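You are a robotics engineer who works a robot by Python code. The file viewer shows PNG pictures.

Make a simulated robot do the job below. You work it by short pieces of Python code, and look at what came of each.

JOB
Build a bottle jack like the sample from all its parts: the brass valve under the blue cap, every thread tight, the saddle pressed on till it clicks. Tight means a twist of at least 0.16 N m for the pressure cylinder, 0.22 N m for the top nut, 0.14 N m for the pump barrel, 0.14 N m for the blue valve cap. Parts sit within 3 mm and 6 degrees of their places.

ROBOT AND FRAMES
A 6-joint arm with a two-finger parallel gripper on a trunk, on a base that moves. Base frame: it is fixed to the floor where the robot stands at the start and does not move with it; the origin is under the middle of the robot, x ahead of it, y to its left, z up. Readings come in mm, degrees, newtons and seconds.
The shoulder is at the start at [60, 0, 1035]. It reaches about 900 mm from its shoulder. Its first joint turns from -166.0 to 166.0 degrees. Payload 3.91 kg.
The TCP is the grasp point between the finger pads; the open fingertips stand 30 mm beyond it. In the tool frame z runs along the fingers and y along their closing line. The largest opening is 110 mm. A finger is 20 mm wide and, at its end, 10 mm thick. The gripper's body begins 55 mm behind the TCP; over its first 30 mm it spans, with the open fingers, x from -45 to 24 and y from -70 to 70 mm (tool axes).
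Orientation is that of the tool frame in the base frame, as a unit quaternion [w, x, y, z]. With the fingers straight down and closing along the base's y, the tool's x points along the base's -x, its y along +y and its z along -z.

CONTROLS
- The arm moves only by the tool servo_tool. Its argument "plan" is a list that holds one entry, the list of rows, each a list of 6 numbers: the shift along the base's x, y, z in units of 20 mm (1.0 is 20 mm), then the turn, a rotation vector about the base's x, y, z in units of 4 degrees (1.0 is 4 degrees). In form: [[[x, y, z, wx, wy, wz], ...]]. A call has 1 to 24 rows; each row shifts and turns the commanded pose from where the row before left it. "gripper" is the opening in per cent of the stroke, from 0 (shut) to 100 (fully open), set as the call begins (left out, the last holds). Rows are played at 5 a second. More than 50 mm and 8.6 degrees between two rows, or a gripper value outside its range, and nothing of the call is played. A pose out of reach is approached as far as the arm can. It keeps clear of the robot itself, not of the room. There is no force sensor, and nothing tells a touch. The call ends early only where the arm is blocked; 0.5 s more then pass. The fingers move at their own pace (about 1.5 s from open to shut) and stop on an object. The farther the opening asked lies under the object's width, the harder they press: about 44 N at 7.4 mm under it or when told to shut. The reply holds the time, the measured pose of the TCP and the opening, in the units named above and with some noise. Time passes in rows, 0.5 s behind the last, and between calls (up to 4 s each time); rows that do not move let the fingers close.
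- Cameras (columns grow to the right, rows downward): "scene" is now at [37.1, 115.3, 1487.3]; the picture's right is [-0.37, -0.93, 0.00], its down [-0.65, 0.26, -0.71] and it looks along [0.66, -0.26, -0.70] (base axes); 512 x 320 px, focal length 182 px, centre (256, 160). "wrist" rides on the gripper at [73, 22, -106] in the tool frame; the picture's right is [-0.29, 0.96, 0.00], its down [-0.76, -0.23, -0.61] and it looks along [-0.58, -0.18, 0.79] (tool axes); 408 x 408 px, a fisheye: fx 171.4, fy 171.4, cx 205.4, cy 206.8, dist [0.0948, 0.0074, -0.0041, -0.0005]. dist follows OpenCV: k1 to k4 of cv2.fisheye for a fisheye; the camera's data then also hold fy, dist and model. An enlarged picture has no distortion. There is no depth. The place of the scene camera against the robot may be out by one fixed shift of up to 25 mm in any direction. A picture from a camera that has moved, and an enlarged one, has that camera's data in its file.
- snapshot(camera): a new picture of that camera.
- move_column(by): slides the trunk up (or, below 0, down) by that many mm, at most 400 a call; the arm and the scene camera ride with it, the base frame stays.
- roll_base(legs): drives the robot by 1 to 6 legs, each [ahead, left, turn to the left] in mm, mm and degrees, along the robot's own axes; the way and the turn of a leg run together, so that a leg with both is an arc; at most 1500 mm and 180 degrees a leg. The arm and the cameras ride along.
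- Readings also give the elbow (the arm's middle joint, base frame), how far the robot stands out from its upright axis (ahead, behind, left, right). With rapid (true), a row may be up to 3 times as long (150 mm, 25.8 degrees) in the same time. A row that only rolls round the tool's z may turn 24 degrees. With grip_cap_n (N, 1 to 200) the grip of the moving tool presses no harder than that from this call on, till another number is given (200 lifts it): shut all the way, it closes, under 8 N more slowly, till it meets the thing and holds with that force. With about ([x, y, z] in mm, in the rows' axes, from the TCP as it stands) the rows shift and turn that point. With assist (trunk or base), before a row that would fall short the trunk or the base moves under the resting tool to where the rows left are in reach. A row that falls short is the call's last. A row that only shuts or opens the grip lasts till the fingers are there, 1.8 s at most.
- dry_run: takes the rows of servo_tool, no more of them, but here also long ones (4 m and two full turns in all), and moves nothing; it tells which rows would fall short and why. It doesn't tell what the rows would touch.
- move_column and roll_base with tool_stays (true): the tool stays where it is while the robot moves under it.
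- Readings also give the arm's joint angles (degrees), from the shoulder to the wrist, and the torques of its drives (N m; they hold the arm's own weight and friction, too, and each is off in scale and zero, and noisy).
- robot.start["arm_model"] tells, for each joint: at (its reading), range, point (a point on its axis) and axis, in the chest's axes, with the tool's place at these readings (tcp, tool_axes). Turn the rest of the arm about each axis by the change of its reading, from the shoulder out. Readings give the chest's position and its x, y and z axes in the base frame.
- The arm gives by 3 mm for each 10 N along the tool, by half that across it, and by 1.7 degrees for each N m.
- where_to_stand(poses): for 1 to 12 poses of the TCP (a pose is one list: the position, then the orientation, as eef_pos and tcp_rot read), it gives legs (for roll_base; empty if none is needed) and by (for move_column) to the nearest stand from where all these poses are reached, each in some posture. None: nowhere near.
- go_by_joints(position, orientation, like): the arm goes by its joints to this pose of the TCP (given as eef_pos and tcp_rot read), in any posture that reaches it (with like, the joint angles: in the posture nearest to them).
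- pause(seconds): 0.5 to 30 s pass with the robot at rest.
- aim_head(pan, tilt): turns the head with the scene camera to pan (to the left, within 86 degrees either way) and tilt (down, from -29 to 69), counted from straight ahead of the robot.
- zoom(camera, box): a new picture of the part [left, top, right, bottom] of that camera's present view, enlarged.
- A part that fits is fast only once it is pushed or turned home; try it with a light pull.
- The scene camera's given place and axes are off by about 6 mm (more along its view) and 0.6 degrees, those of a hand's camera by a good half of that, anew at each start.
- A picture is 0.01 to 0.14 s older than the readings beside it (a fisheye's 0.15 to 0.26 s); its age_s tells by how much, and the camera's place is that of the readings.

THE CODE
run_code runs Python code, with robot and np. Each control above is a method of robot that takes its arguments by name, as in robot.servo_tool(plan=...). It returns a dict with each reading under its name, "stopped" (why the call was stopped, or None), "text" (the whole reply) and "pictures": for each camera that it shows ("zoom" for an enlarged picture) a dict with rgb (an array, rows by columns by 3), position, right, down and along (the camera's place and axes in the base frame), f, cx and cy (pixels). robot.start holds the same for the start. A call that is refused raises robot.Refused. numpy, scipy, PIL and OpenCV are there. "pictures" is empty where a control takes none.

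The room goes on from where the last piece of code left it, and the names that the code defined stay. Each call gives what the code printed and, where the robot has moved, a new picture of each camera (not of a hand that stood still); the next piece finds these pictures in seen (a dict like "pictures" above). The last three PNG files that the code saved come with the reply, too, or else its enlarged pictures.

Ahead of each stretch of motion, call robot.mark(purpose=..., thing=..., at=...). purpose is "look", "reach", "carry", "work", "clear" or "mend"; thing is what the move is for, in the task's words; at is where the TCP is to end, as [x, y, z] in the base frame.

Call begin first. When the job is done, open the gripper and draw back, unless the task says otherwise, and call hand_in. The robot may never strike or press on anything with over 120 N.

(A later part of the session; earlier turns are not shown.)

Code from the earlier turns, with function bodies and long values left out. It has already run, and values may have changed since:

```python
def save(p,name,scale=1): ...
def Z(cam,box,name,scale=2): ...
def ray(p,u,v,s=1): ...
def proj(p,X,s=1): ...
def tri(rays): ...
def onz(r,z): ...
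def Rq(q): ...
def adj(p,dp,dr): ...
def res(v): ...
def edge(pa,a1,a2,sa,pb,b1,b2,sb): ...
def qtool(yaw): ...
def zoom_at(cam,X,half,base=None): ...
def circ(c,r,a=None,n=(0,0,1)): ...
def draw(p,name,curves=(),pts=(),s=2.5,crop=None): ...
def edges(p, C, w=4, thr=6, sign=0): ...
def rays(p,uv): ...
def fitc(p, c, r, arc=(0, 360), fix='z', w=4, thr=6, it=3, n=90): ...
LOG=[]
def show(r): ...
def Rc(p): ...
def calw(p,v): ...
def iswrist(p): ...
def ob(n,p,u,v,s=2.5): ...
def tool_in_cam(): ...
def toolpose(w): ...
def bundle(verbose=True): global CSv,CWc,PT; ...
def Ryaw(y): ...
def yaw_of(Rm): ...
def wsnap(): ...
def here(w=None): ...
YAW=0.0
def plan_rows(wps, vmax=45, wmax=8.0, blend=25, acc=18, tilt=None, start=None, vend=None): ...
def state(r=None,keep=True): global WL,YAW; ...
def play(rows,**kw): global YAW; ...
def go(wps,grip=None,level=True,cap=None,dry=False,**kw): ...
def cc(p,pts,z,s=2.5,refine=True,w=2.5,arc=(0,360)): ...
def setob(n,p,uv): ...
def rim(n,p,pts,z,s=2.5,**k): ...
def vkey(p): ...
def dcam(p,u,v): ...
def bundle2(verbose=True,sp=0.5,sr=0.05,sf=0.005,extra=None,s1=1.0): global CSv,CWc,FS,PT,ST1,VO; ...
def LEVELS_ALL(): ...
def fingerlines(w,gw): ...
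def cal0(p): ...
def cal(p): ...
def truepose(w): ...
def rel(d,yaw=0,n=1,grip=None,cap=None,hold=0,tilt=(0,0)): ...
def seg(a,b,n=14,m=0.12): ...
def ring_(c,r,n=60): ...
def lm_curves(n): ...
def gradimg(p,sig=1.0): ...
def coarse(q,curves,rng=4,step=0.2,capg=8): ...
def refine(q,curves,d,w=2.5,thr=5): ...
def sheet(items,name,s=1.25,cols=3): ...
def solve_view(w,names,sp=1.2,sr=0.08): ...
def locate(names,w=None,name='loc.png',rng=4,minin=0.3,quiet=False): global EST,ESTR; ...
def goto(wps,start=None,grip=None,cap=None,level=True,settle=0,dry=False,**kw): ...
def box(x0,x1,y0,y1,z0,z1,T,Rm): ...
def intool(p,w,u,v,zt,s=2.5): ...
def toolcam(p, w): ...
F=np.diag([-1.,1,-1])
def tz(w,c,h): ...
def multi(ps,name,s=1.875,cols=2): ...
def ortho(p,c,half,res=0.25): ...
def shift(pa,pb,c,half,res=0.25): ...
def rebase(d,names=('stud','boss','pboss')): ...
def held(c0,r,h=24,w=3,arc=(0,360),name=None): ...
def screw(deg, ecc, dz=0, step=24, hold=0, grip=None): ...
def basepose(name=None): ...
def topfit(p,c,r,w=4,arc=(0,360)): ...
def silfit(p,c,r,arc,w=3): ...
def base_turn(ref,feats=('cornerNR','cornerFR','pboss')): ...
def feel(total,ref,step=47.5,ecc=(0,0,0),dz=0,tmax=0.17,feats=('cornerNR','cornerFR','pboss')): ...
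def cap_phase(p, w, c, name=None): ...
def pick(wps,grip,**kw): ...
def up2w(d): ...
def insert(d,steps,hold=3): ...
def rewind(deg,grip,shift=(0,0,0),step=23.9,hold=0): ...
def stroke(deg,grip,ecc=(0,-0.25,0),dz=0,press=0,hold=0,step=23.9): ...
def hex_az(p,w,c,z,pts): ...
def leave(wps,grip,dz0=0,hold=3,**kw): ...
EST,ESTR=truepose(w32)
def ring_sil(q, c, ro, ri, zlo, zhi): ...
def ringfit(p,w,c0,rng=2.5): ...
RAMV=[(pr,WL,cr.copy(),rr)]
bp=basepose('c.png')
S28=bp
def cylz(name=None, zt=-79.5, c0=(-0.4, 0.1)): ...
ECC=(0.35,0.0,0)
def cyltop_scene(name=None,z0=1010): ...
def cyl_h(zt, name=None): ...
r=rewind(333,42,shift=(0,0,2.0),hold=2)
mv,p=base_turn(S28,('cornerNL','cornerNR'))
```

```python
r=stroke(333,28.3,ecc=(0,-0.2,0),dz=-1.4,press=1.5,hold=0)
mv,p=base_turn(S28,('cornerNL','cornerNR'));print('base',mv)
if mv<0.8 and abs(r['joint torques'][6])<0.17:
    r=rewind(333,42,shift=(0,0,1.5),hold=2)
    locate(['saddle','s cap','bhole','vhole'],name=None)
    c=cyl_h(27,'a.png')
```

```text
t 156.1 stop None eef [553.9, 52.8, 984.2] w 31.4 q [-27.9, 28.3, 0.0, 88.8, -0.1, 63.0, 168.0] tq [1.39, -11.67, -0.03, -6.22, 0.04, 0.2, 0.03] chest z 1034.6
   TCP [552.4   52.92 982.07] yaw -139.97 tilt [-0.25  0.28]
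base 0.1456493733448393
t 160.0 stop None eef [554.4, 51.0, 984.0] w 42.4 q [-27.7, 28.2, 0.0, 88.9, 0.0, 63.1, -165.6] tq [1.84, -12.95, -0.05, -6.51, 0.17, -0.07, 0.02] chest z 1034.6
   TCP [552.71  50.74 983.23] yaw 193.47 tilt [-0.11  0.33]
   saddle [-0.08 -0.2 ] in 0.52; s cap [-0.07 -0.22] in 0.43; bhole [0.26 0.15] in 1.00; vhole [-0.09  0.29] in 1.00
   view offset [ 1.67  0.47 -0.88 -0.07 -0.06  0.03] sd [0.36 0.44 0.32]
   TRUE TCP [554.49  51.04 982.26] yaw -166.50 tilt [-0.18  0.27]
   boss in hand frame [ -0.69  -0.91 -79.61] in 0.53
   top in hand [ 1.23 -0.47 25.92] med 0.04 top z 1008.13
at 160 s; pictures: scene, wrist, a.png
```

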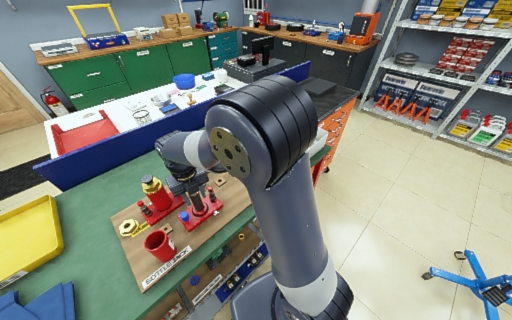

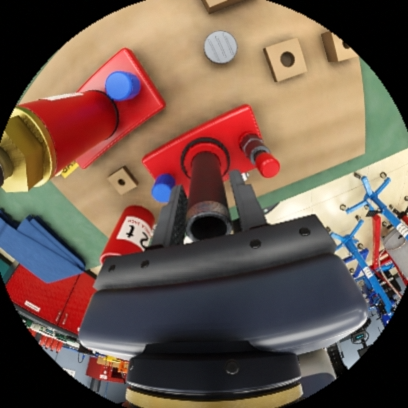

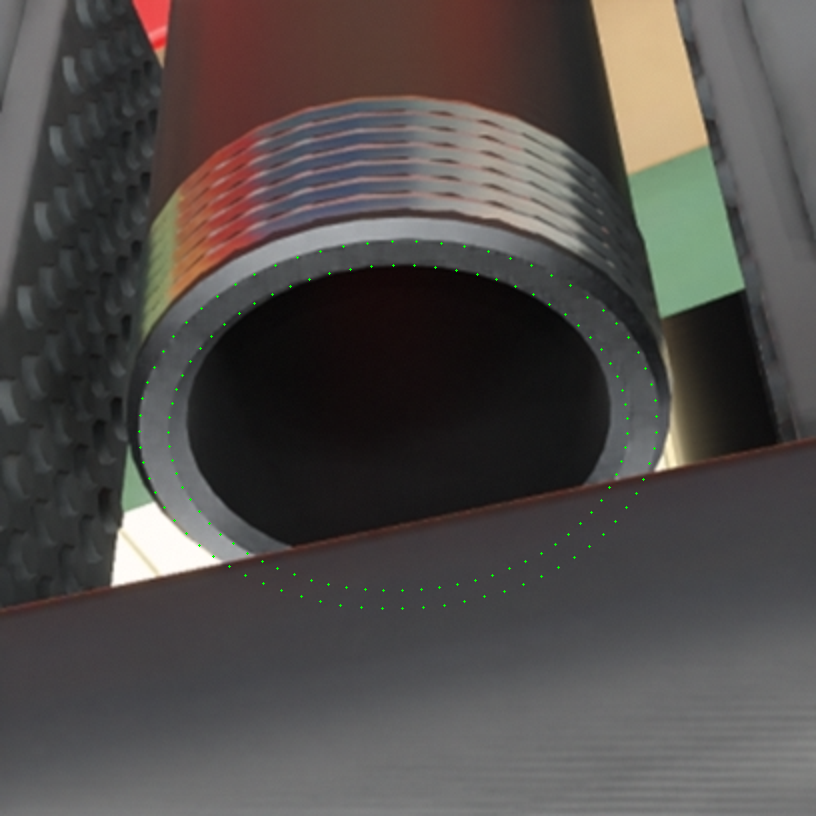

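```python
for r in LOG:
    if r['t']>30: print(r['t'],r['eef_pos'],'w',r['gripper_width'],'q7',r['joint angles'][6],'tq2',r['joint torques'][1],'tq7',r['joint torques'][6])
```

```text
31.4 [533.8, 104.3, 963.5] w 25.8 q7 -164.9 tq2 -13.51 tq7 -0.04
32.9 [530.7, 103.4, 941.8] w 25.8 q7 -164.8 tq2 -14.33 tq7 0.02
33.6 [530.7, 103.4, 941.7] w 25.8 q7 -164.7 tq2 -8.35 tq7 0.06
35.5 [531.7, 102.7, 941.7] w 25.7 q7 -20.7 tq2 -10.01 tq7 0.06
37.3 [531.3, 103.5, 941.4] w 25.7 q7 129.2 tq2 -9.83 tq7 0.09
41.6 [530.3, 104.5, 939.3] w 33.8 q7 -164.5 tq2 -13.23 tq7 0.03
42.4 [530.4, 104.3, 939.6] w 25.9 q7 -164.8 tq2 -10.06 tq7 0.0
43.3 [530.8, 104.9, 940.7] w 25.9 q7 -117.6 tq2 -10.6 tq7 0.06
44.1 [530.0, 104.9, 939.6] w 25.9 q7 -70.1 tq2 -10.68 tq7 0.05
45.0 [531.6, 104.8, 940.6] w 25.9 q7 -22.7 tq2 -11.16 tq7 0.07
45.8 [530.6, 104.8, 939.5] w 25.9 q7 24.9 tq2 -11.41 tq7 0.08
46.6 [532.0, 103.3, 939.5] w 25.9 q7 72.5 tq2 -10.81 tq7 0.05
47.4 [530.7, 104.0, 939.0] w 25.9 q7 120.1 tq2 -11.01 tq7 0.07
48.0 [530.6, 104.0, 939.0] w 25.9 q7 125.0 tq2 -11.61 tq7 0.06
51.6 [533.1, 104.0, 937.4] w 33.9 q7 -164.8 tq2 -13.38 tq7 0.07
52.5 [533.1, 104.2, 937.7] w 26.1 q7 -164.6 tq2 -10.37 tq7 -0.01
53.4 [532.9, 103.6, 937.5] w 26.1 q7 -117.2 tq2 -11.35 tq7 0.06
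54.2 [531.1, 102.7, 938.5] w 26.1 q7 -69.5 tq2 -11.16 tq7 0.06
55.0 [530.7, 102.9, 938.3] w 26.1 q7 -21.7 tq2 -10.11 tq7 0.04
55.8 [531.3, 104.9, 937.9] w 26.1 q7 25.8 tq2 -10.83 tq7 0.06
56.7 [531.5, 105.3, 937.7] w 26.1 q7 72.9 tq2 -11.26 tq7 0.06
57.5 [530.8, 104.2, 937.4] w 26.1 q7 120.1 tq2 -11.05 tq7 0.07
61.0 [530.8, 103.9, 936.7] w 34.3 q7 -164.9 tq2 -13.54 tq7 0.06
61.8 [530.7, 104.4, 937.1] w 25.9 q7 -164.7 tq2 -11.06 tq7 0.04
62.6 [530.6, 104.0, 936.9] w 25.9 q7 -117.3 tq2 -11.06 tq7 0.08
63.5 [530.3, 104.0, 936.6] w 25.9 q7 -69.4 tq2 -12.44 tq7 0.06
64.2 [530.6, 103.8, 936.0] w 25.9 q7 -21.9 tq2 -12.19 tq7 0.02
65.0 [530.5, 104.1, 935.8] w 25.8 q7 25.8 tq2 -12.62 tq7 0.1
66.0 [530.8, 103.9, 934.6] w 26.1 q7 73.2 tq2 -12.49 tq7 0.14
67.3 [531.0, 103.8, 934.4] w 25.5 q7 79.2 tq2 -11.23 tq7 0.11
68.5 [529.8, 104.1, 933.6] w 25.5 q7 92.6 tq2 -8.68 tq7 0.51
73.0 [670.9, -44.6, 956.1] w 33.9 q7 -47.3 tq2 -16.69 tq7 0.06
74.1 [672.0, -44.1, 932.0] w 33.9 q7 -47.3 tq2 -16.33 tq7 -0.01
74.9 [671.6, -44.0, 932.3] w 20.3 q7 -47.3 tq2 -15.22 tq7 -0.03
78.0 [577.4, -0.6, 965.7] w 20.3 q7 -100.1 tq2 -12.89 tq7 0.01
78.5 [577.5, -0.9, 965.7] w 20.3 q7 -100.1 tq2 -13.13 tq7 0.02
80.2 [576.3, -1.4, 955.5] w 20.0 q7 -100.1 tq2 -9.36 tq7 0.03
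83.3 [575.9, -0.0, 955.5] w 20.0 q7 167.9 tq2 -9.47 tq7 0.03
87.2 [575.4, -1.2, 953.9] w 30.1 q7 -166.4 tq2 -13.33 tq7 0.02
91.1 [575.6, -1.2, 953.3] w 20.0 q7 167.9 tq2 -13.56 tq7 -0.05
94.8 [575.6, -1.7, 953.7] w 29.8 q7 -167.1 tq2 -13.38 tq7 0.07
98.8 [576.1, -0.7, 951.6] w 20.1 q7 167.3 tq2 -13.72 tq7 0.04
101.7 [575.3, 0.0, 953.7] w 29.8 q7 -71.3 tq2 -13.22 tq7 0.04
104.5 [575.5, -0.2, 950.5] w 19.7 q7 95.8 tq2 -12.49 tq7 0.25
106.1 [575.5, -0.3, 950.3] w 20.1 q7 107.4 tq2 -10.74 tq7 0.38
110.0 [699.9, -114.6, 951.8] w 31.9 q7 72.0 tq2 -17.53 tq7 0.02
111.3 [699.4, -114.9, 951.5] w 17.0 q7 72.2 tq2 -17.07 tq7 -0.03
114.2 [573.8, -0.0, 1027.3] w 17.0 q7 88.2 tq2 -11.85 tq7 0.0
115.5 [576.3, -0.8, 1010.5] w 17.0 q7 88.1 tq2 -12.36 tq7 0.04
117.2 [575.3, -1.3, 979.4] w 17.0 q7 88.2 tq2 -12.14 tq7 0.04
118.1 [575.4, -1.4, 979.3] w 17.0 q7 88.1 tq2 -9.98 tq7 -0.01
121.9 [574.1, -101.0, 906.5] w 74.2 q7 75.0 tq2 -13.02 tq7 0.01
122.6 [571.9, -101.5, 901.9] w 74.2 q7 74.8 tq2 -12.54 tq7 0.03
123.6 [571.9, -101.9, 901.7] w 60.2 q7 74.8 tq2 -12.33 tq7 0.04
124.8 [572.6, -103.8, 932.1] w 60.2 q7 74.8 tq2 -12.43 tq7 -0.02
127.8 [553.0, 50.1, 939.8] w 60.2 q7 95.6 tq2 -13.61 tq7 0.02
129.5 [553.6, 50.4, 922.1] w 60.2 q7 95.5 tq2 -12.87 tq7 0.03
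134.3 [757.5, 22.0, 1036.4] w 68.3 q7 -28.6 tq2 -20.37 tq7 0.06
136.0 [753.9, 23.8, 962.8] w 44.2 q7 -28.6 tq2 -20.66 tq7 0.01
137.1 [755.5, 24.2, 962.5] w 31.6 q7 -28.5 tq2 -20.53 tq7 -0.03
142.3 [554.1, 50.2, 1002.6] w 31.3 q7 -149.6 tq2 -13.77 tq7 0.04
143.8 [554.0, 51.1, 990.5] w 31.3 q7 -150.2 tq2 -13.53 tq7 -0.1
144.6 [554.0, 51.0, 990.4] w 31.2 q7 -150.3 tq2 -9.89 tq7 0.01
145.8 [554.2, 51.1, 990.1] w 31.2 q7 -78.8 tq2 -9.21 tq7 0.02
148.4 [553.4, 52.2, 985.8] w 31.3 q7 167.7 tq2 -10.64 tq7 0.08
152.2 [554.9, 51.2, 984.5] w 42.6 q7 -165.4 tq2 -12.36 tq7 0.06
156.1 [553.9, 52.8, 984.2] w 31.4 q7 168.0 tq2 -11.67 tq7 0.03
160.0 [554.4, 51.0, 984.0] w 42.4 q7 -165.6 tq2 -12.95 tq7 0.02
at 160 s; pictures: none, as the robot has not moved
```

```python
r=stroke(333,28.6,ecc=(0,-0.2,0),dz=-1.8,press=1.5,hold=0)
mv,p=base_turn(S28,('cornerNL','cornerNR'));print('base',mv)
locate(['saddle','s cap','mycap','sleeve top','vhole','bhole'],name=None)
c=cyl_h(24.5,'a.png')
```

```text
t 163.9 stop None eef [553.9, 51.1, 982.1] w 31.8 q [-27.8, 28.4, 0.0, 89.1, 0.0, 62.7, 167.8] tq [2.18, -11.92, 0.08, -5.52, -0.31, 0.28, 0.04] chest z 1034.2
   TCP [552.73  52.51 982.12] yaw -139.80 tilt [-0.2   0.25]
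base 0.22485418424064482
   saddle [-0.65 -1.04] in 0.07; s cap [-1.31  1.1 ] in 0.05; mycap [ 0.04 -0.01] in 0.40; sleeve top [1.23 0.88] in 0.10; vhole [ 1.04 -0.79] in 0.03; bhole [-1.14  0.45] in 0.08
   view offset [-1.07 -1.99  0.36 -0.01  0.01  0.01] sd [0.74 0.33 1.19]
   TRUE TCP [551.64  50.48 982.5 ] yaw -139.79 tilt [-0.21  0.27]
   boss in hand frame [  0.14  -0.19 -79.83] in 0.24
   top in hand [ 1.   -0.25 26.64] med 0.06 top z 1009.07
at 164 s; pictures: scene, wrist, a.png
```

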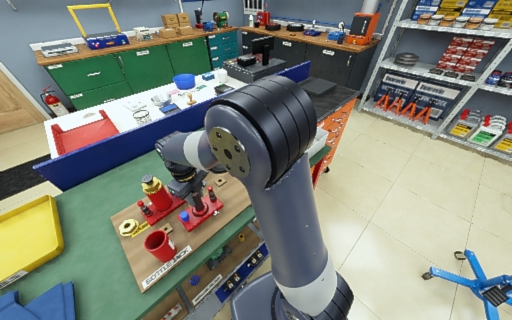

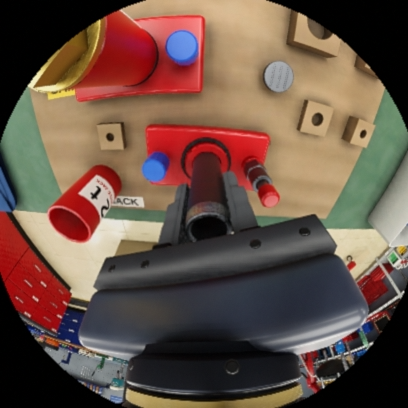

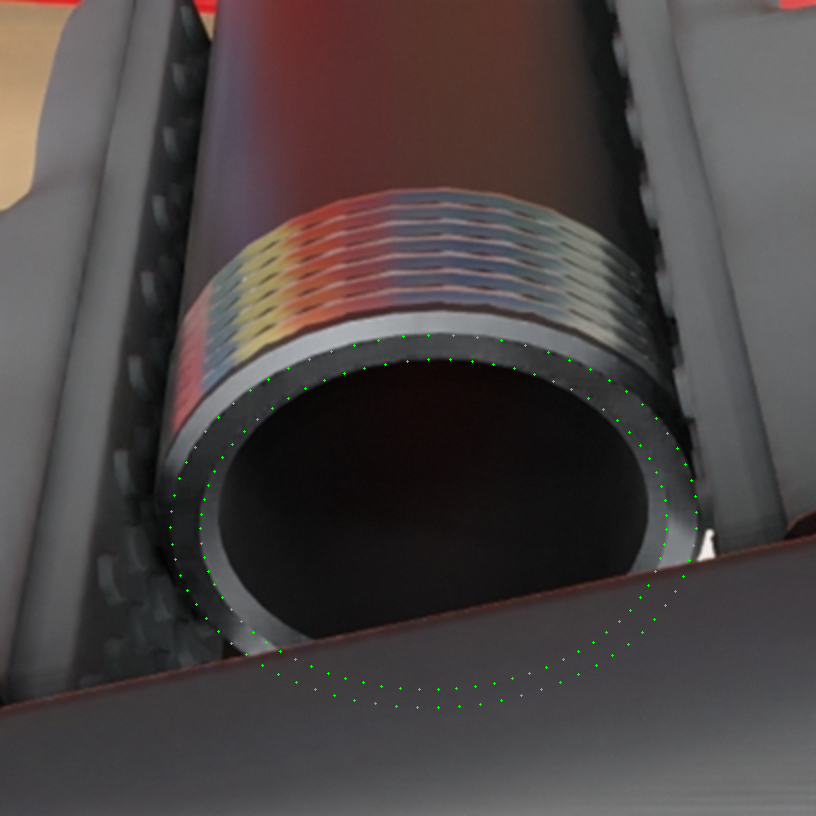

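```python
r=rewind(239,42,shift=(0,0,1.5),hold=2)
locate(['saddle','s cap','bhole','vhole','mycap','sleeve top'],name=None)
c=cyl_h(26.5,'a.png')
r=stroke(71.7,28.0,ecc=(0,-0.2,0),dz=-0.4,press=2.0,hold=0)
mv,p=base_turn(S28,('cornerNL','cornerNR'));print('base',mv)
if mv<0.8 and abs(r['joint torques'][6])<0.12:
    d=feel(143,S28,step=23.8,ecc=(0,-0.2,0),dz=-2,tmax=0.13,feats=('cornerNL','cornerNR'))
```

```text
t 166.8 stop None eef [553.7, 51.4, 982.5] w 41.9 q [-27.7, 28.4, 0.0, 89.0, 0.4, 62.9, -71.9] tq [1.82, -12.92, -0.03, -6.83, 0.06, 0.12, 0.06] chest z 1034.2
   TCP [552.83  53.11 981.71] yaw 99.55 tilt [0.07 0.45]
   saddle [-0.26 -0.19] in 0.58; s cap [-0.02  0.13] in 0.50; bhole [0.56 0.06] in 1.00; vhole [-0.02  0.01] in 0.32; mycap [-0.38  0.78] in 0.27; sleeve top [-0.72  1.1 ] in 0.02
   view offset [ 0.2  -1.35 -1.41  0.01  0.02 -0.15] sd [0.42 0.36 0.3 ]
   TRUE TCP [553.21  51.75 980.31] yaw 99.40 tilt [0.07 0.46]
   boss in hand frame [ -0.67  -1.25 -77.65] in 0.57
   top in hand [ 0.19 -0.6  27.2 ] med 0.06 top z 1007.46
t 168.7 stop None eef [554.9, 52.7, 980.7] w 31.9 q [-27.8, 28.3, 0.0, 89.3, 0.0, 62.1, 0.2] tq [1.5, -10.86, 0.12, -5.62, -0.18, 0.08, 0.03] chest z 1034.3
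   TCP [554.45  51.74 981.43] yaw 27.59 tilt [ 0.06 -0.24]
base 0.15123971019049834
turned 24 t 169.2 z 980.5 q7 23.7 tq [2.65, -11.6, 0.09, -5.34, 0.16, -0.05, 0.21] base moved 0.12
   TCP [553.47  50.92 979.68] yaw 4.25 tilt [-0.03 -0.28]
at 169 s; pictures: scene, wrist, a.png
```

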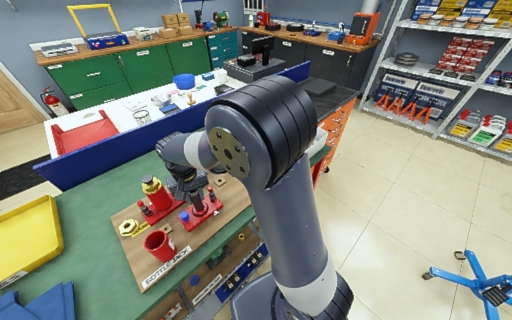

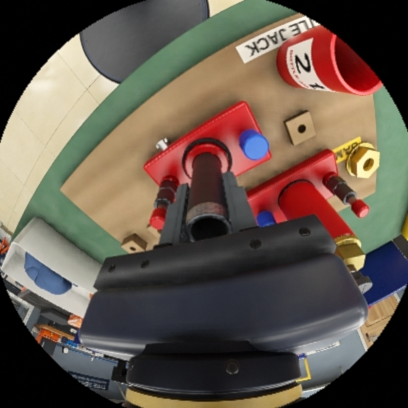

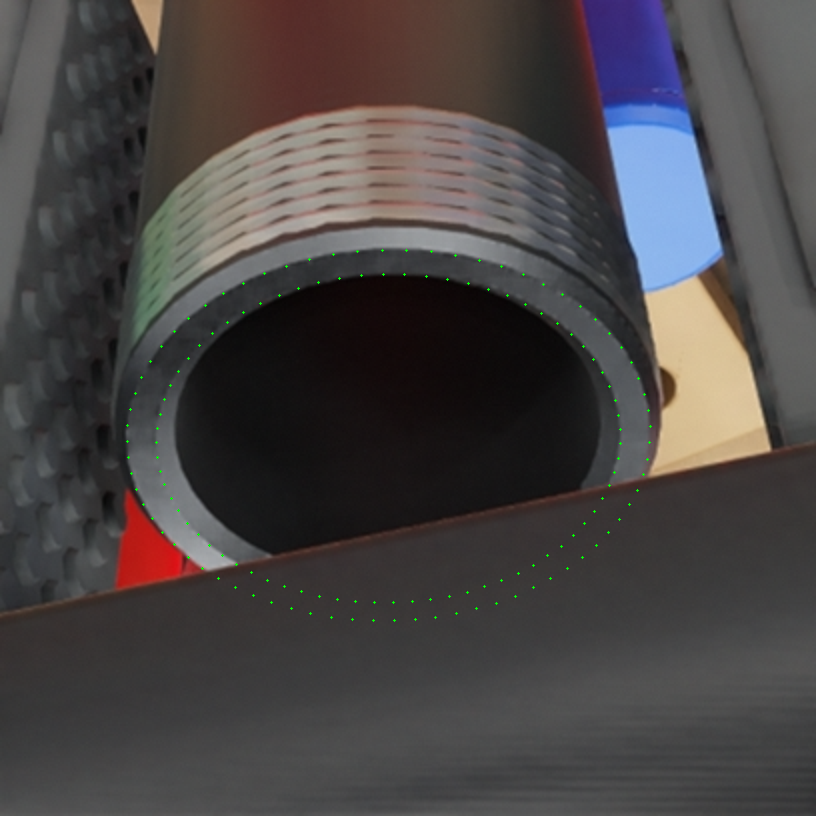

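```python
rows=np.zeros((5,6));rows[1,2]=-2/20;rows[2:4,5]=-4/4
r=play(rows,gripper=0,about=(Ryaw(YAW)@np.array([0,-0.2,0])).round(3).tolist());state(r)
mv,p=base_turn(S28,('cornerNL','cornerNR'));print('base',mv)
print([robot.snapshot(camera='wrist').get('joint torques',[None]*7)[6] for i in range(3)])
```

```text
t 170.6 stop None eef [552.9, 51.7, 980.5] w 30.9 q [-27.8, 28.3, 0.0, 89.5, -0.1, 62.0, 31.5] tq [2.16, -9.19, 0.01, -4.24, 0.27, -0.13, 0.29] chest z 1034.3
   TCP [553.36  51.93 980.56] yaw -3.56 tilt [ 0.07 -0.31]
base 0.20793891095805045
[None, None, None]
at 171 s; pictures: scene, wrist, 660_zoom.png
```

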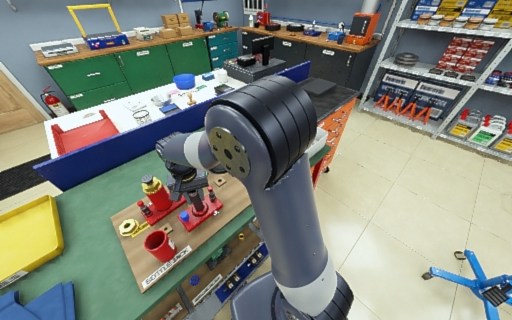

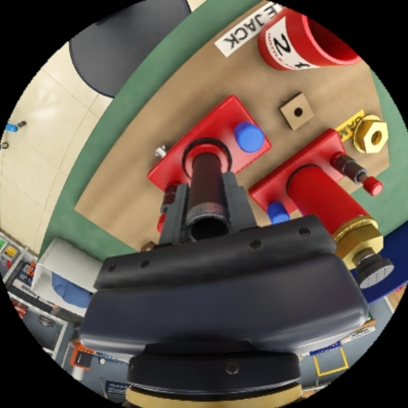

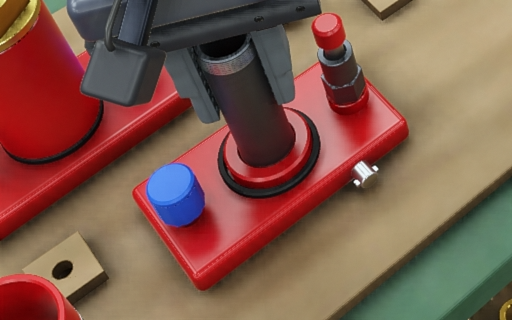

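```python
rows=np.zeros((2,6));rows[:,5]=-4/4
r=play(rows,about=(Ryaw(YAW)@np.array([0,-0.2,0])).round(3).tolist());state(r)
mv,p=base_turn(S28,('cornerNL','cornerNR'));print('base',mv);save(p,'a.png',2.5)
```

```text
t 171.4 stop None eef [552.9, 51.8, 980.4] w 31.0 q [-28.0, 28.3, 0.0, 89.6, -0.3, 61.7, 39.0] tq [2.4, -9.61, 0.1, -4.4, 0.38, -0.19, 0.87] chest z 1034.3
   TCP [553.27  50.42 980.23] yaw -10.86 tilt [-0.16 -0.53]
base 1.1130765360380503
at 171 s; pictures: scene, wrist, a.png
```

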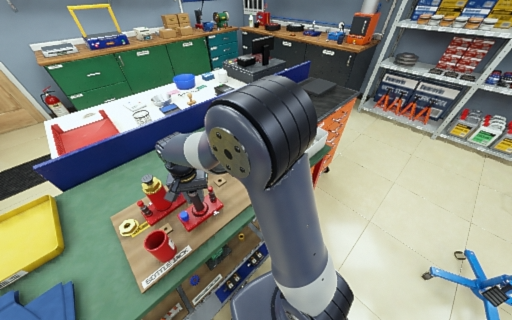

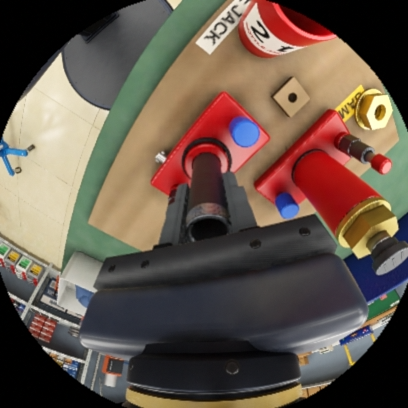

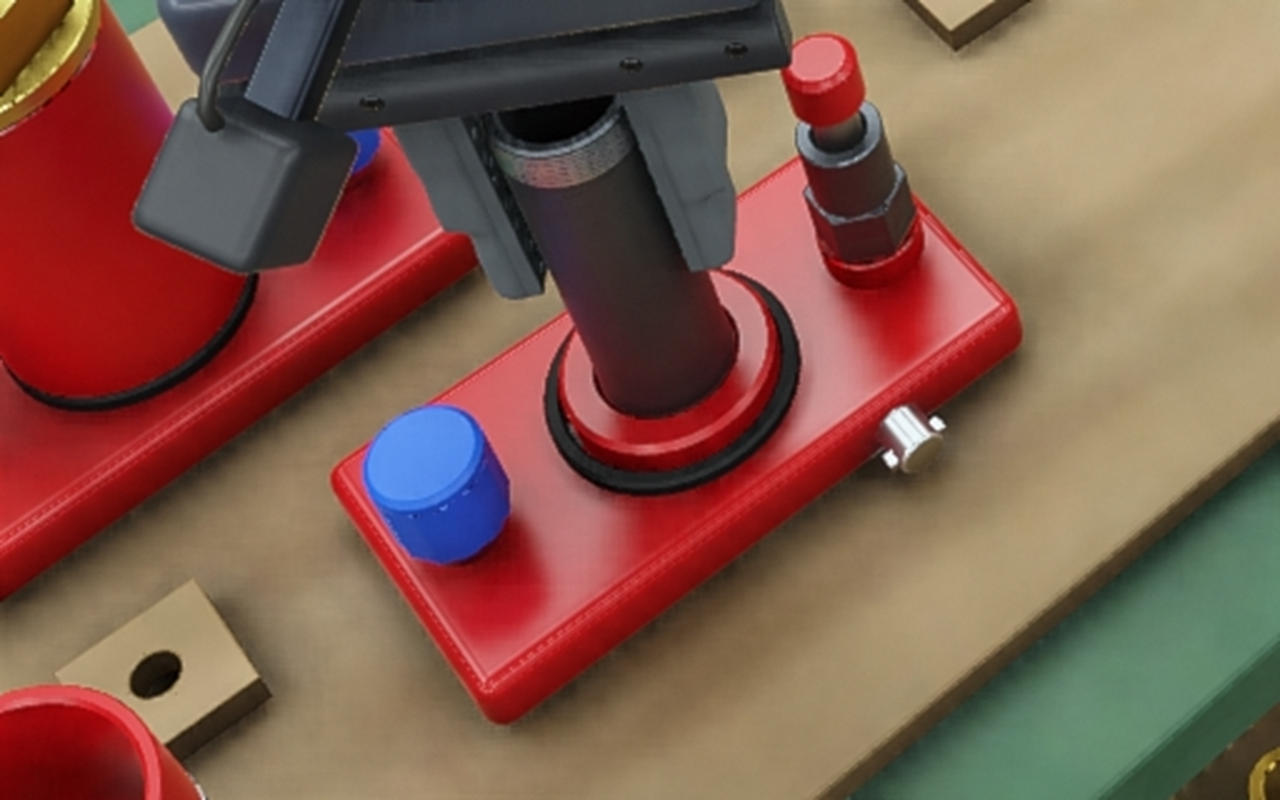

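```python
EST=np.array([553.6,51.5,979.0])
robot.mark(purpose='reach',thing='ram',at=[792.8,-64,1046])
r=leave([(553.6,51.5,1056,YAW),(792.8,-64.0,1046,5)],44,dz0=-4,hold=3,blend=14,vend=10)
locate(['saddle','bhole','pNR','s cap'],name=None)
pr=zoom_at('wrist',PT['ramtop']-[0,0,4],18,WL);qr=cal(pr)
cr,rr,e,m=fitc(qr,PT['ramtop'],4.09,fix='z',w=6);print('ram top',cr,rr,m)
draw(qr,'a.png',[circ(cr,rr),circ(cr-[0,0,8],10)],s=2.5)
pb=zoom_at('wrist',[792.8,-64,889],32,WL);qb=cal(pb);draw(qb,'b.png',[circ([cr[0],cr[1],889],10),circ([cr[0],cr[1],889],12.5)],s=2.5)
p2=zoom_at('scene',[590,115,985],60);save(p2,'c.png',2.5)
```

```text
rows 15 aim [ 792.8  -64.  1046.     5. ]
t 174.8 stop None eef [794.5, -63.5, 1047.0] w 44.2 q [-7.6, 56.7, 0.0, 29.3, 0.4, 93.9, 4.1] tq [1.23, -21.41, -0.08, -7.76, 0.12, -0.05, 0.03] chest z 1034.4
   TCP [ 793.8   -64.93 1046.27] yaw 3.69 tilt [ 0.38 -0.06]
   saddle [-0.3  -0.19] in 0.72; bhole [-0.09  0.1 ] in 1.00; pNR [ 0.2  -0.08] in 1.00; s cap [0.34 0.17] in 0.40
   view offset [-0.41  0.93 -0.4   0.02 -0.   -0.05] sd [0.4  0.42 0.4 ]
   TRUE TCP [ 793.38  -64.05 1045.86] yaw 3.64 tilt [ 0.4  -0.06]
ram top [ 793.01  -64.04 1009.66] 4.546497417873279 0.061315363280198376
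at 175 s; pictures: scene, wrist, a.png, b.png, c.png
```

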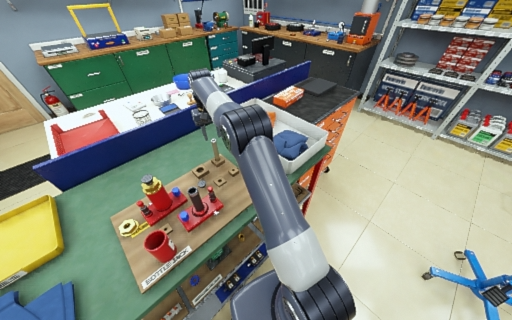

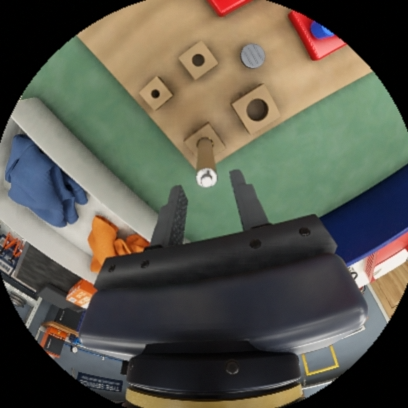

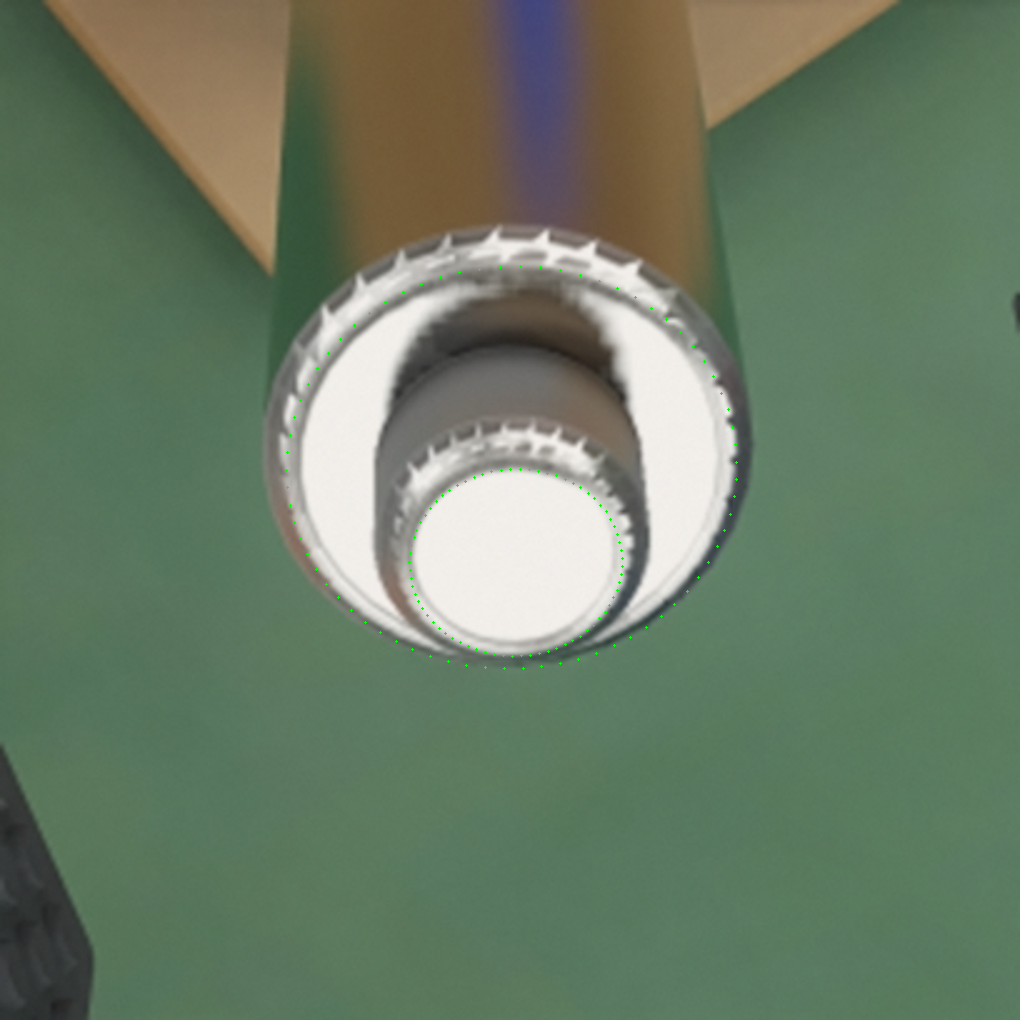

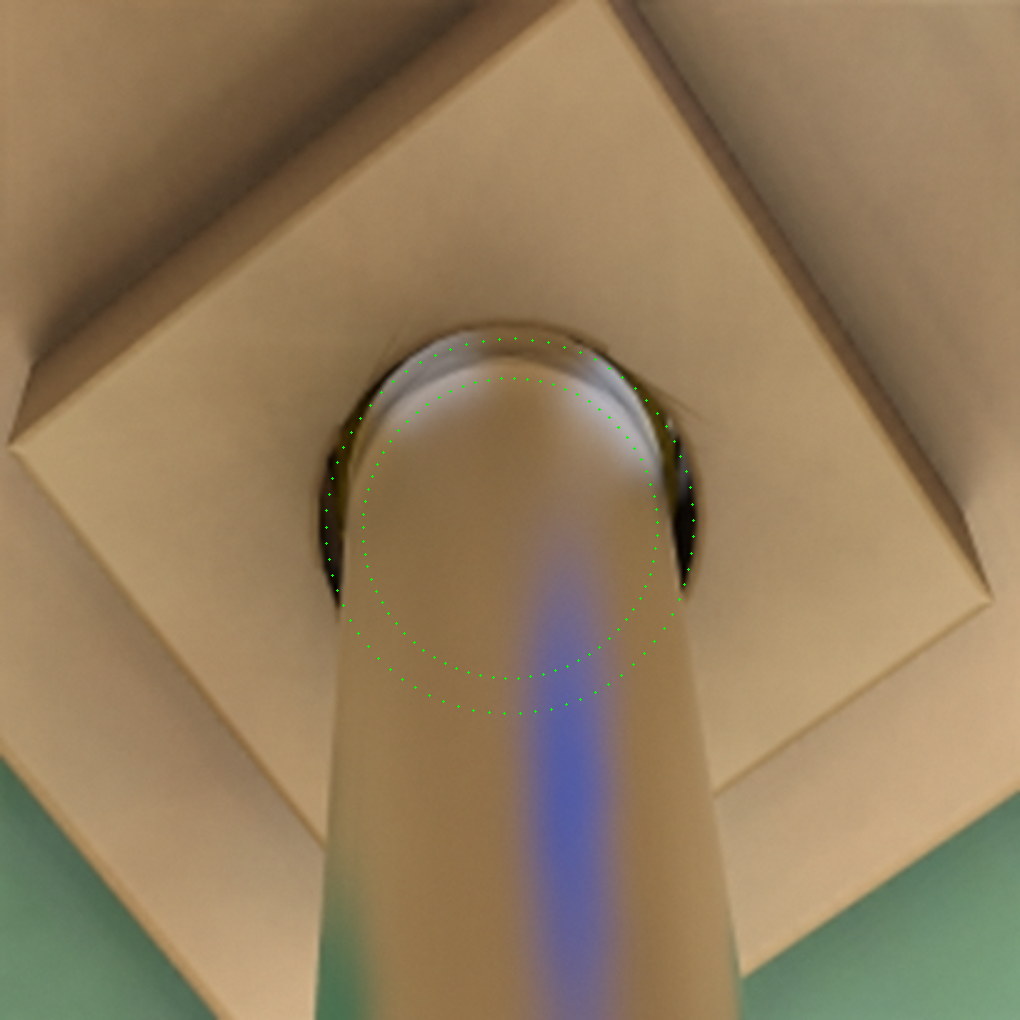

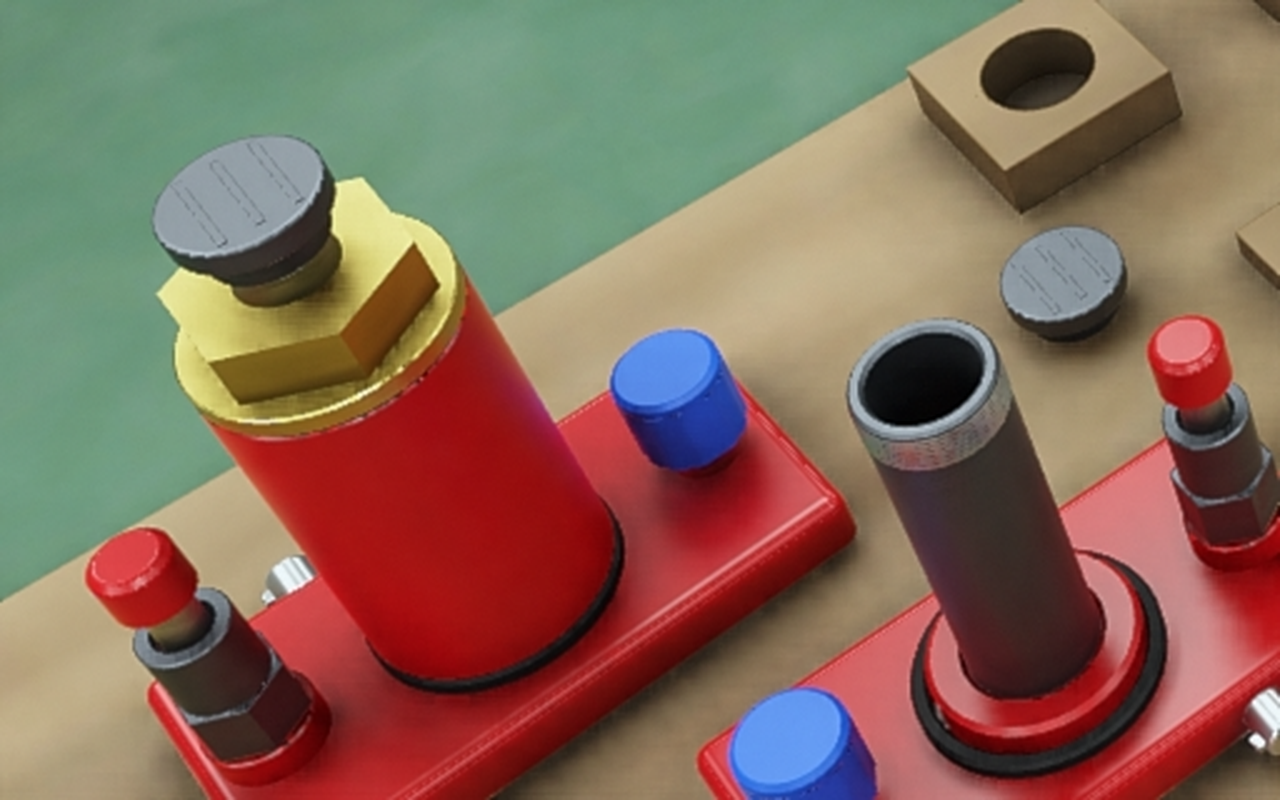

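```python
q2=cal(p2)
c,r_,e,m=fitc(q2,np.array([553.8,52.0,1007]),13.42,fix='none',w=4);print('cyl top z=1007',c,m)
for z in(1006,1007,1008):
    c,r_,e,m=fitc(q2,np.array([553.8,52.0,z]),13.42,fix='z',w=3);print(z,c,r_,m)
q1=cal(RAMV[0][0])
ax=np.array([793.0,-64.0])
def C(z,r): return circ([ax[0],ax[1],z],r)
cv=[C(1009.66,4.5),C(1008.6,5.8),C(1000.7,5.8),C(1000.7,9.4),C(999.7,10.7)]
draw(q1,'a.png',cv,s=2.5);draw(qr,'b.png',cv,s=2.5)
p3=zoom_at('scene',[793,-64,1000],15);q3=cal(p3);draw(q3,'c.png',cv,s=2.5)
```

```text
cyl top z=1007 [ 553.04   51.84 1007.  ] 0.27184536715540464
1006 [ 555.11   52.08 1006.  ] 12.350531016775642 0.11678026436441158
1007 [ 554.26   51.93 1007.  ] 12.326965467256798 0.11896415298562957
1008 [ 554.54   51.96 1008.  ] 13.228954529698381 0.03222769562676131
at 175 s; pictures: a.png, b.png, c.png
```

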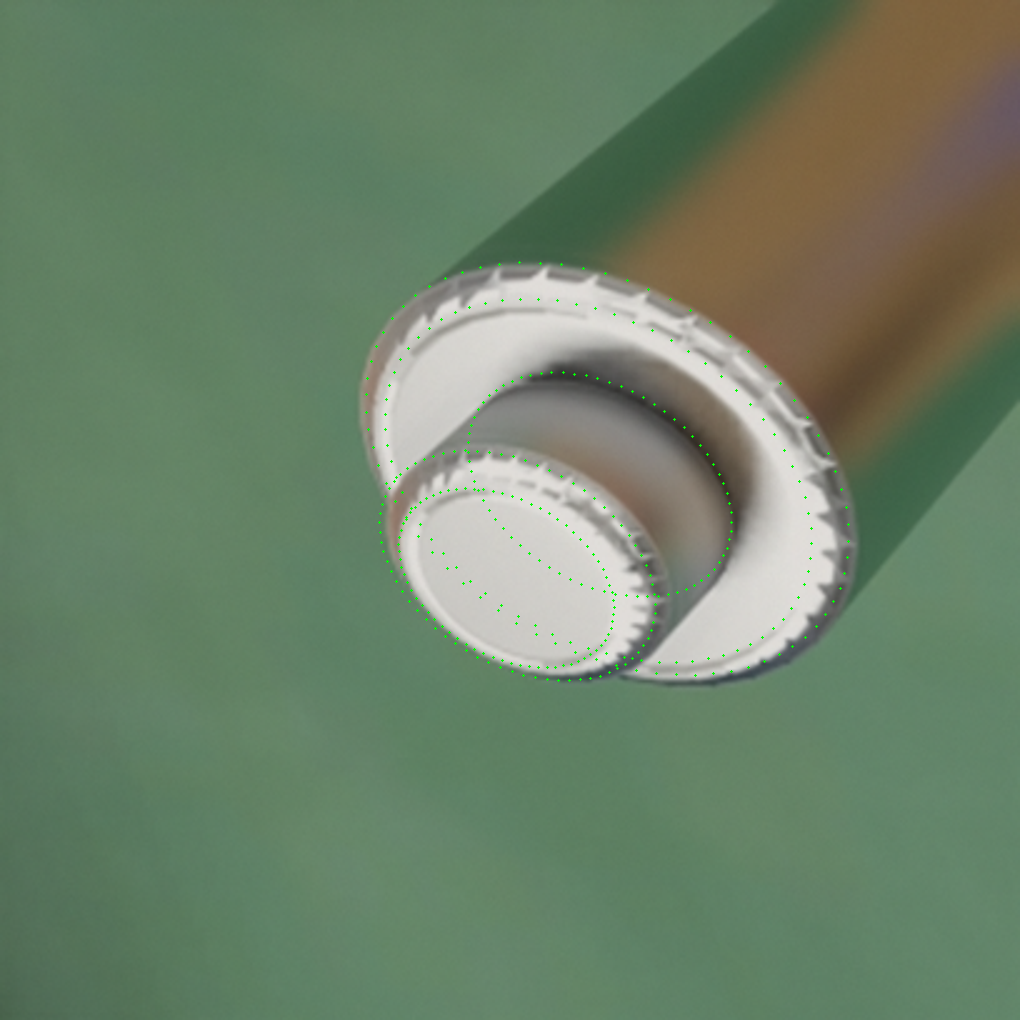

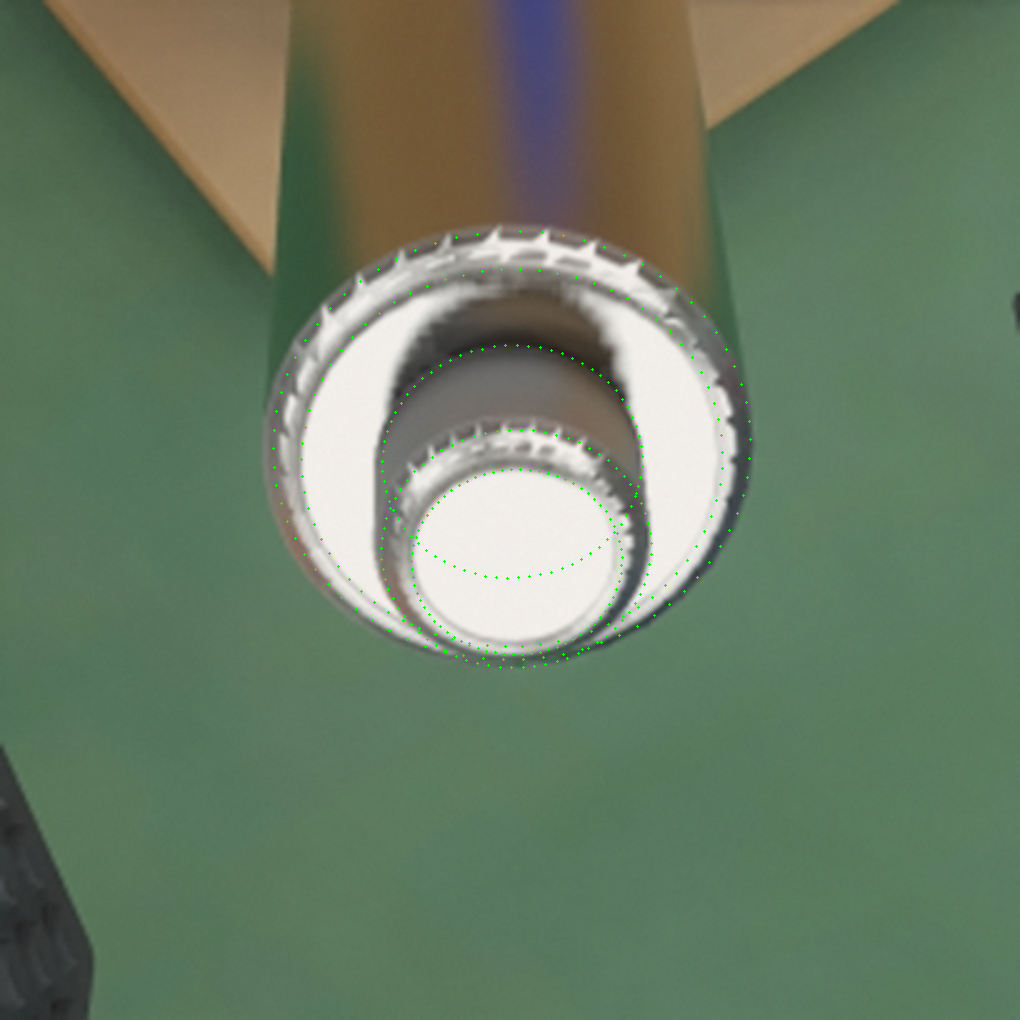

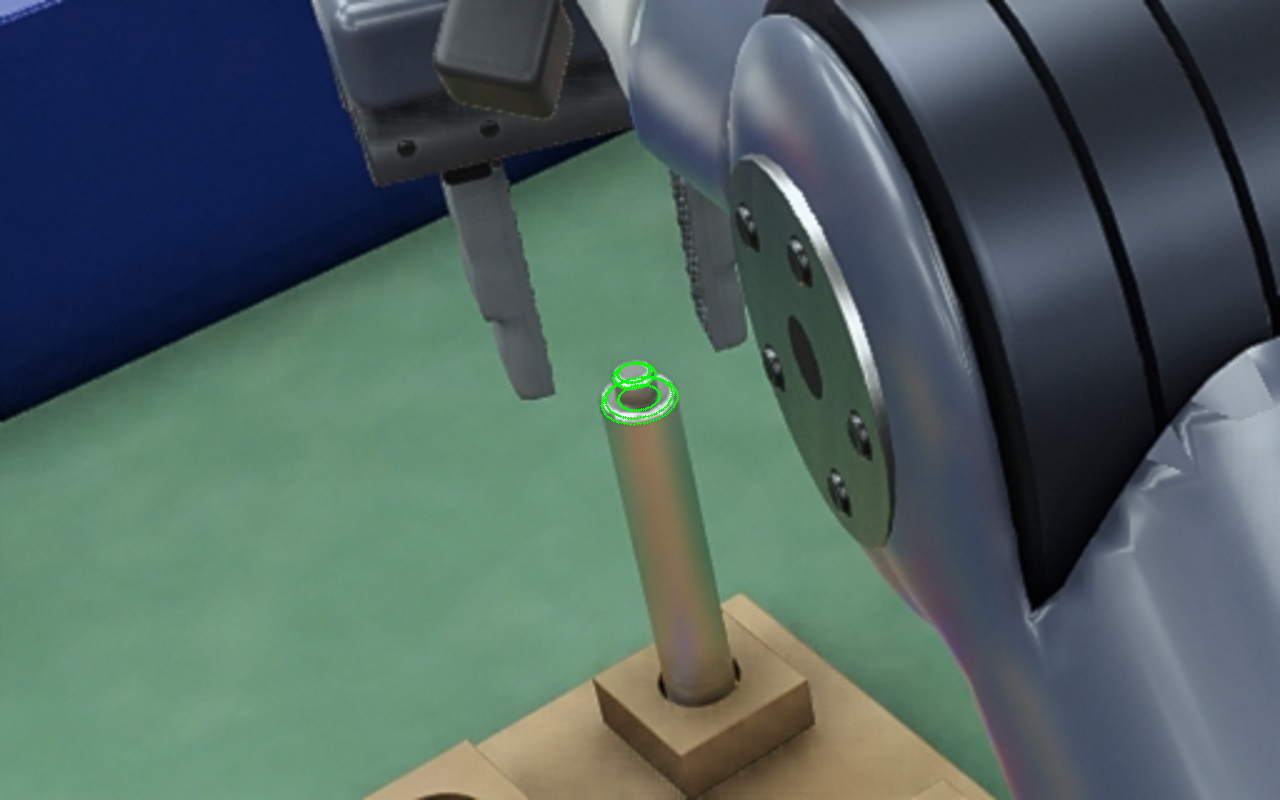

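```python
PT['ramtop']=np.array([793.0,-63.95,1009.7])
robot.mark(purpose='reach',thing='ram',at=[793.0,-63.7,1018])
r=goto([(793.4,-63.7,1018.0,YAW)],grip=32,level=False,settle=3,vmax=20,vend=7)
locate(['saddle','bhole','pNR','s cap'],name=None)
def ramhand(zt,name=None,c0=(0,-0.3)):
    p=tz(WL,[0,0,-zt+4],18);qt=toolcam(p,WL);c=np.array([c0[0],c0[1],zt])
    cv_=[circ(c-[0,0,9],5.9,np.radians(np.linspace(80,250,50))),circ(c-[0,0,10.1],10.8,np.radians(np.linspace(70,260,70))),circ(c-[0,0,1.3],5.9,np.radians(np.linspace(240,440,50)))]
    d,sc=coarse(qt,cv_,2.5,0.1);d,m,fr,E=refine(qt,cv_,d)
    if name: draw(qt,name,[C+d for C in cv_],s=2.5)
    print('   ram top in hand',c+d,'in %.2f'%fr);return c+d
c=ramhand(1009.7-EST[2],'a.png');print('pred',F@ESTR.T@(PT['ramtop']-EST))
```

```text
rows 7 aim [ 793.4   -63.7  1018.      3.69]
t 176.3 stop None eef [793.1, -63.4, 1020.3] w 32.0 q [-7.7, 57.0, 0.0, 33.5, 0.4, 89.5, 4.1] tq [1.65, -21.16, 0.06, -8.1, 0.12, 0.08, 0.01] chest z 1034.4
   TCP [ 792.76  -63.38 1018.62] yaw 3.62 tilt [ 0.41 -0.11]
   saddle [-0.27 -0.21] in 0.63; bhole [-0.07  0.09] in 1.00; pNR [ 0.12 -0.16] in 0.89; s cap [0.32 0.27] in 0.38
   view offset [-0.42  0.26 -0.58  0.01 -0.01 -0.02] sd [0.36 0.37 0.34]
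   TRUE TCP [ 792.35  -63.14 1018.05] yaw 3.60 tilt [ 0.42 -0.12]
   ram top in hand [ 0.27 -1.38 -8.35] in 0.47
pred [ 0.58 -0.91 -8.34]
at 176 s; pictures: scene, wrist, a.png
```

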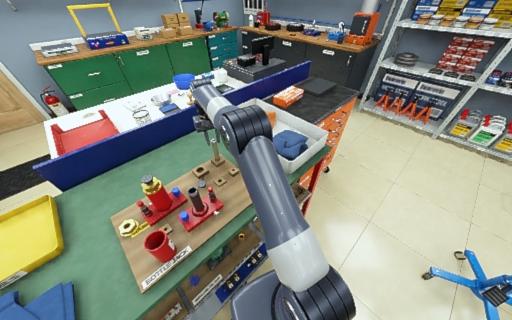

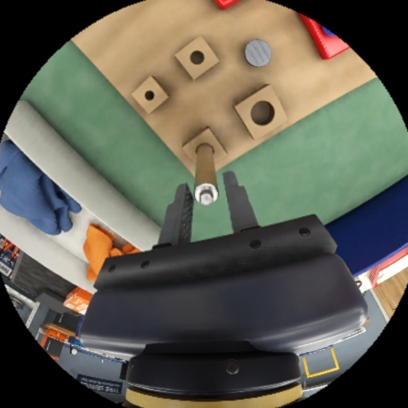

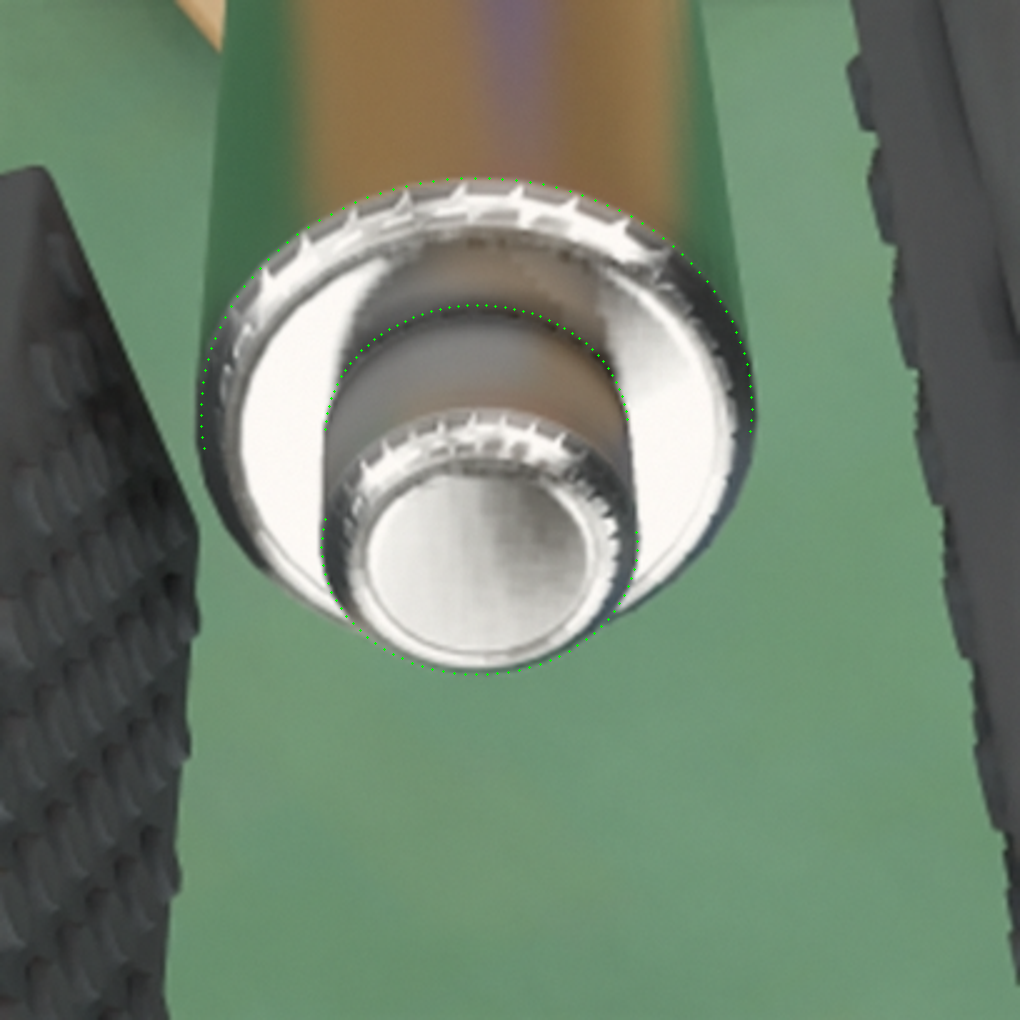

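```python
rows=np.zeros((4,6));rows[0,:3]=up2w([0.3,-0.9,0])/20
r=play(rows,gripper=14.5/1.1);state(r)
locate(['saddle','bhole','pNR','s cap'],name=None)
c=ramhand(1009.7-EST[2])
robot.mark(purpose='carry',thing='ram',at=[554,52,1163])
x,y,z=EST
goto([(x,y,1048,YAW),(670,-5,1175,YAW+5),(554,52,1175,YAW+10),(554,52,1164,YAW+10)],level=False,dry=True,blend=[10,50,8],acc=9,vmax=35,vend=6)
```

```text
t 177.7 stop None eef [792.7, -64.0, 1021.0] w 21.2 q [-7.6, 57.0, 0.0, 33.4, 0.3, 89.5, 4.1] tq [1.55, -21.03, -0.06, -7.97, 0.13, 0.21, 0.02] chest z 1034.4
   TCP [ 794.04  -64.17 1018.57] yaw 3.75 tilt [ 0.21 -0.02]
   saddle [-0.36 -0.2 ] in 0.63; bhole [-0.1  0.1] in 1.00; pNR [ 0.28 -0.08] in 0.93; s cap [0.27 0.1 ] in 0.37
   view offset [-0.87  0.44 -0.4   0.01  0.   -0.06] sd [0.38 0.37 0.35]
   TRUE TCP [ 793.16  -63.8  1018.16] yaw 3.69 tilt [ 0.22 -0.02]
   ram top in hand [-0.55 -0.12 -8.46] in 0.48
15 every row is in reach
at 178 s; pictures: scene, wrist, 695_zoom.png, 696_zoom.png, 697_zoom.png
```

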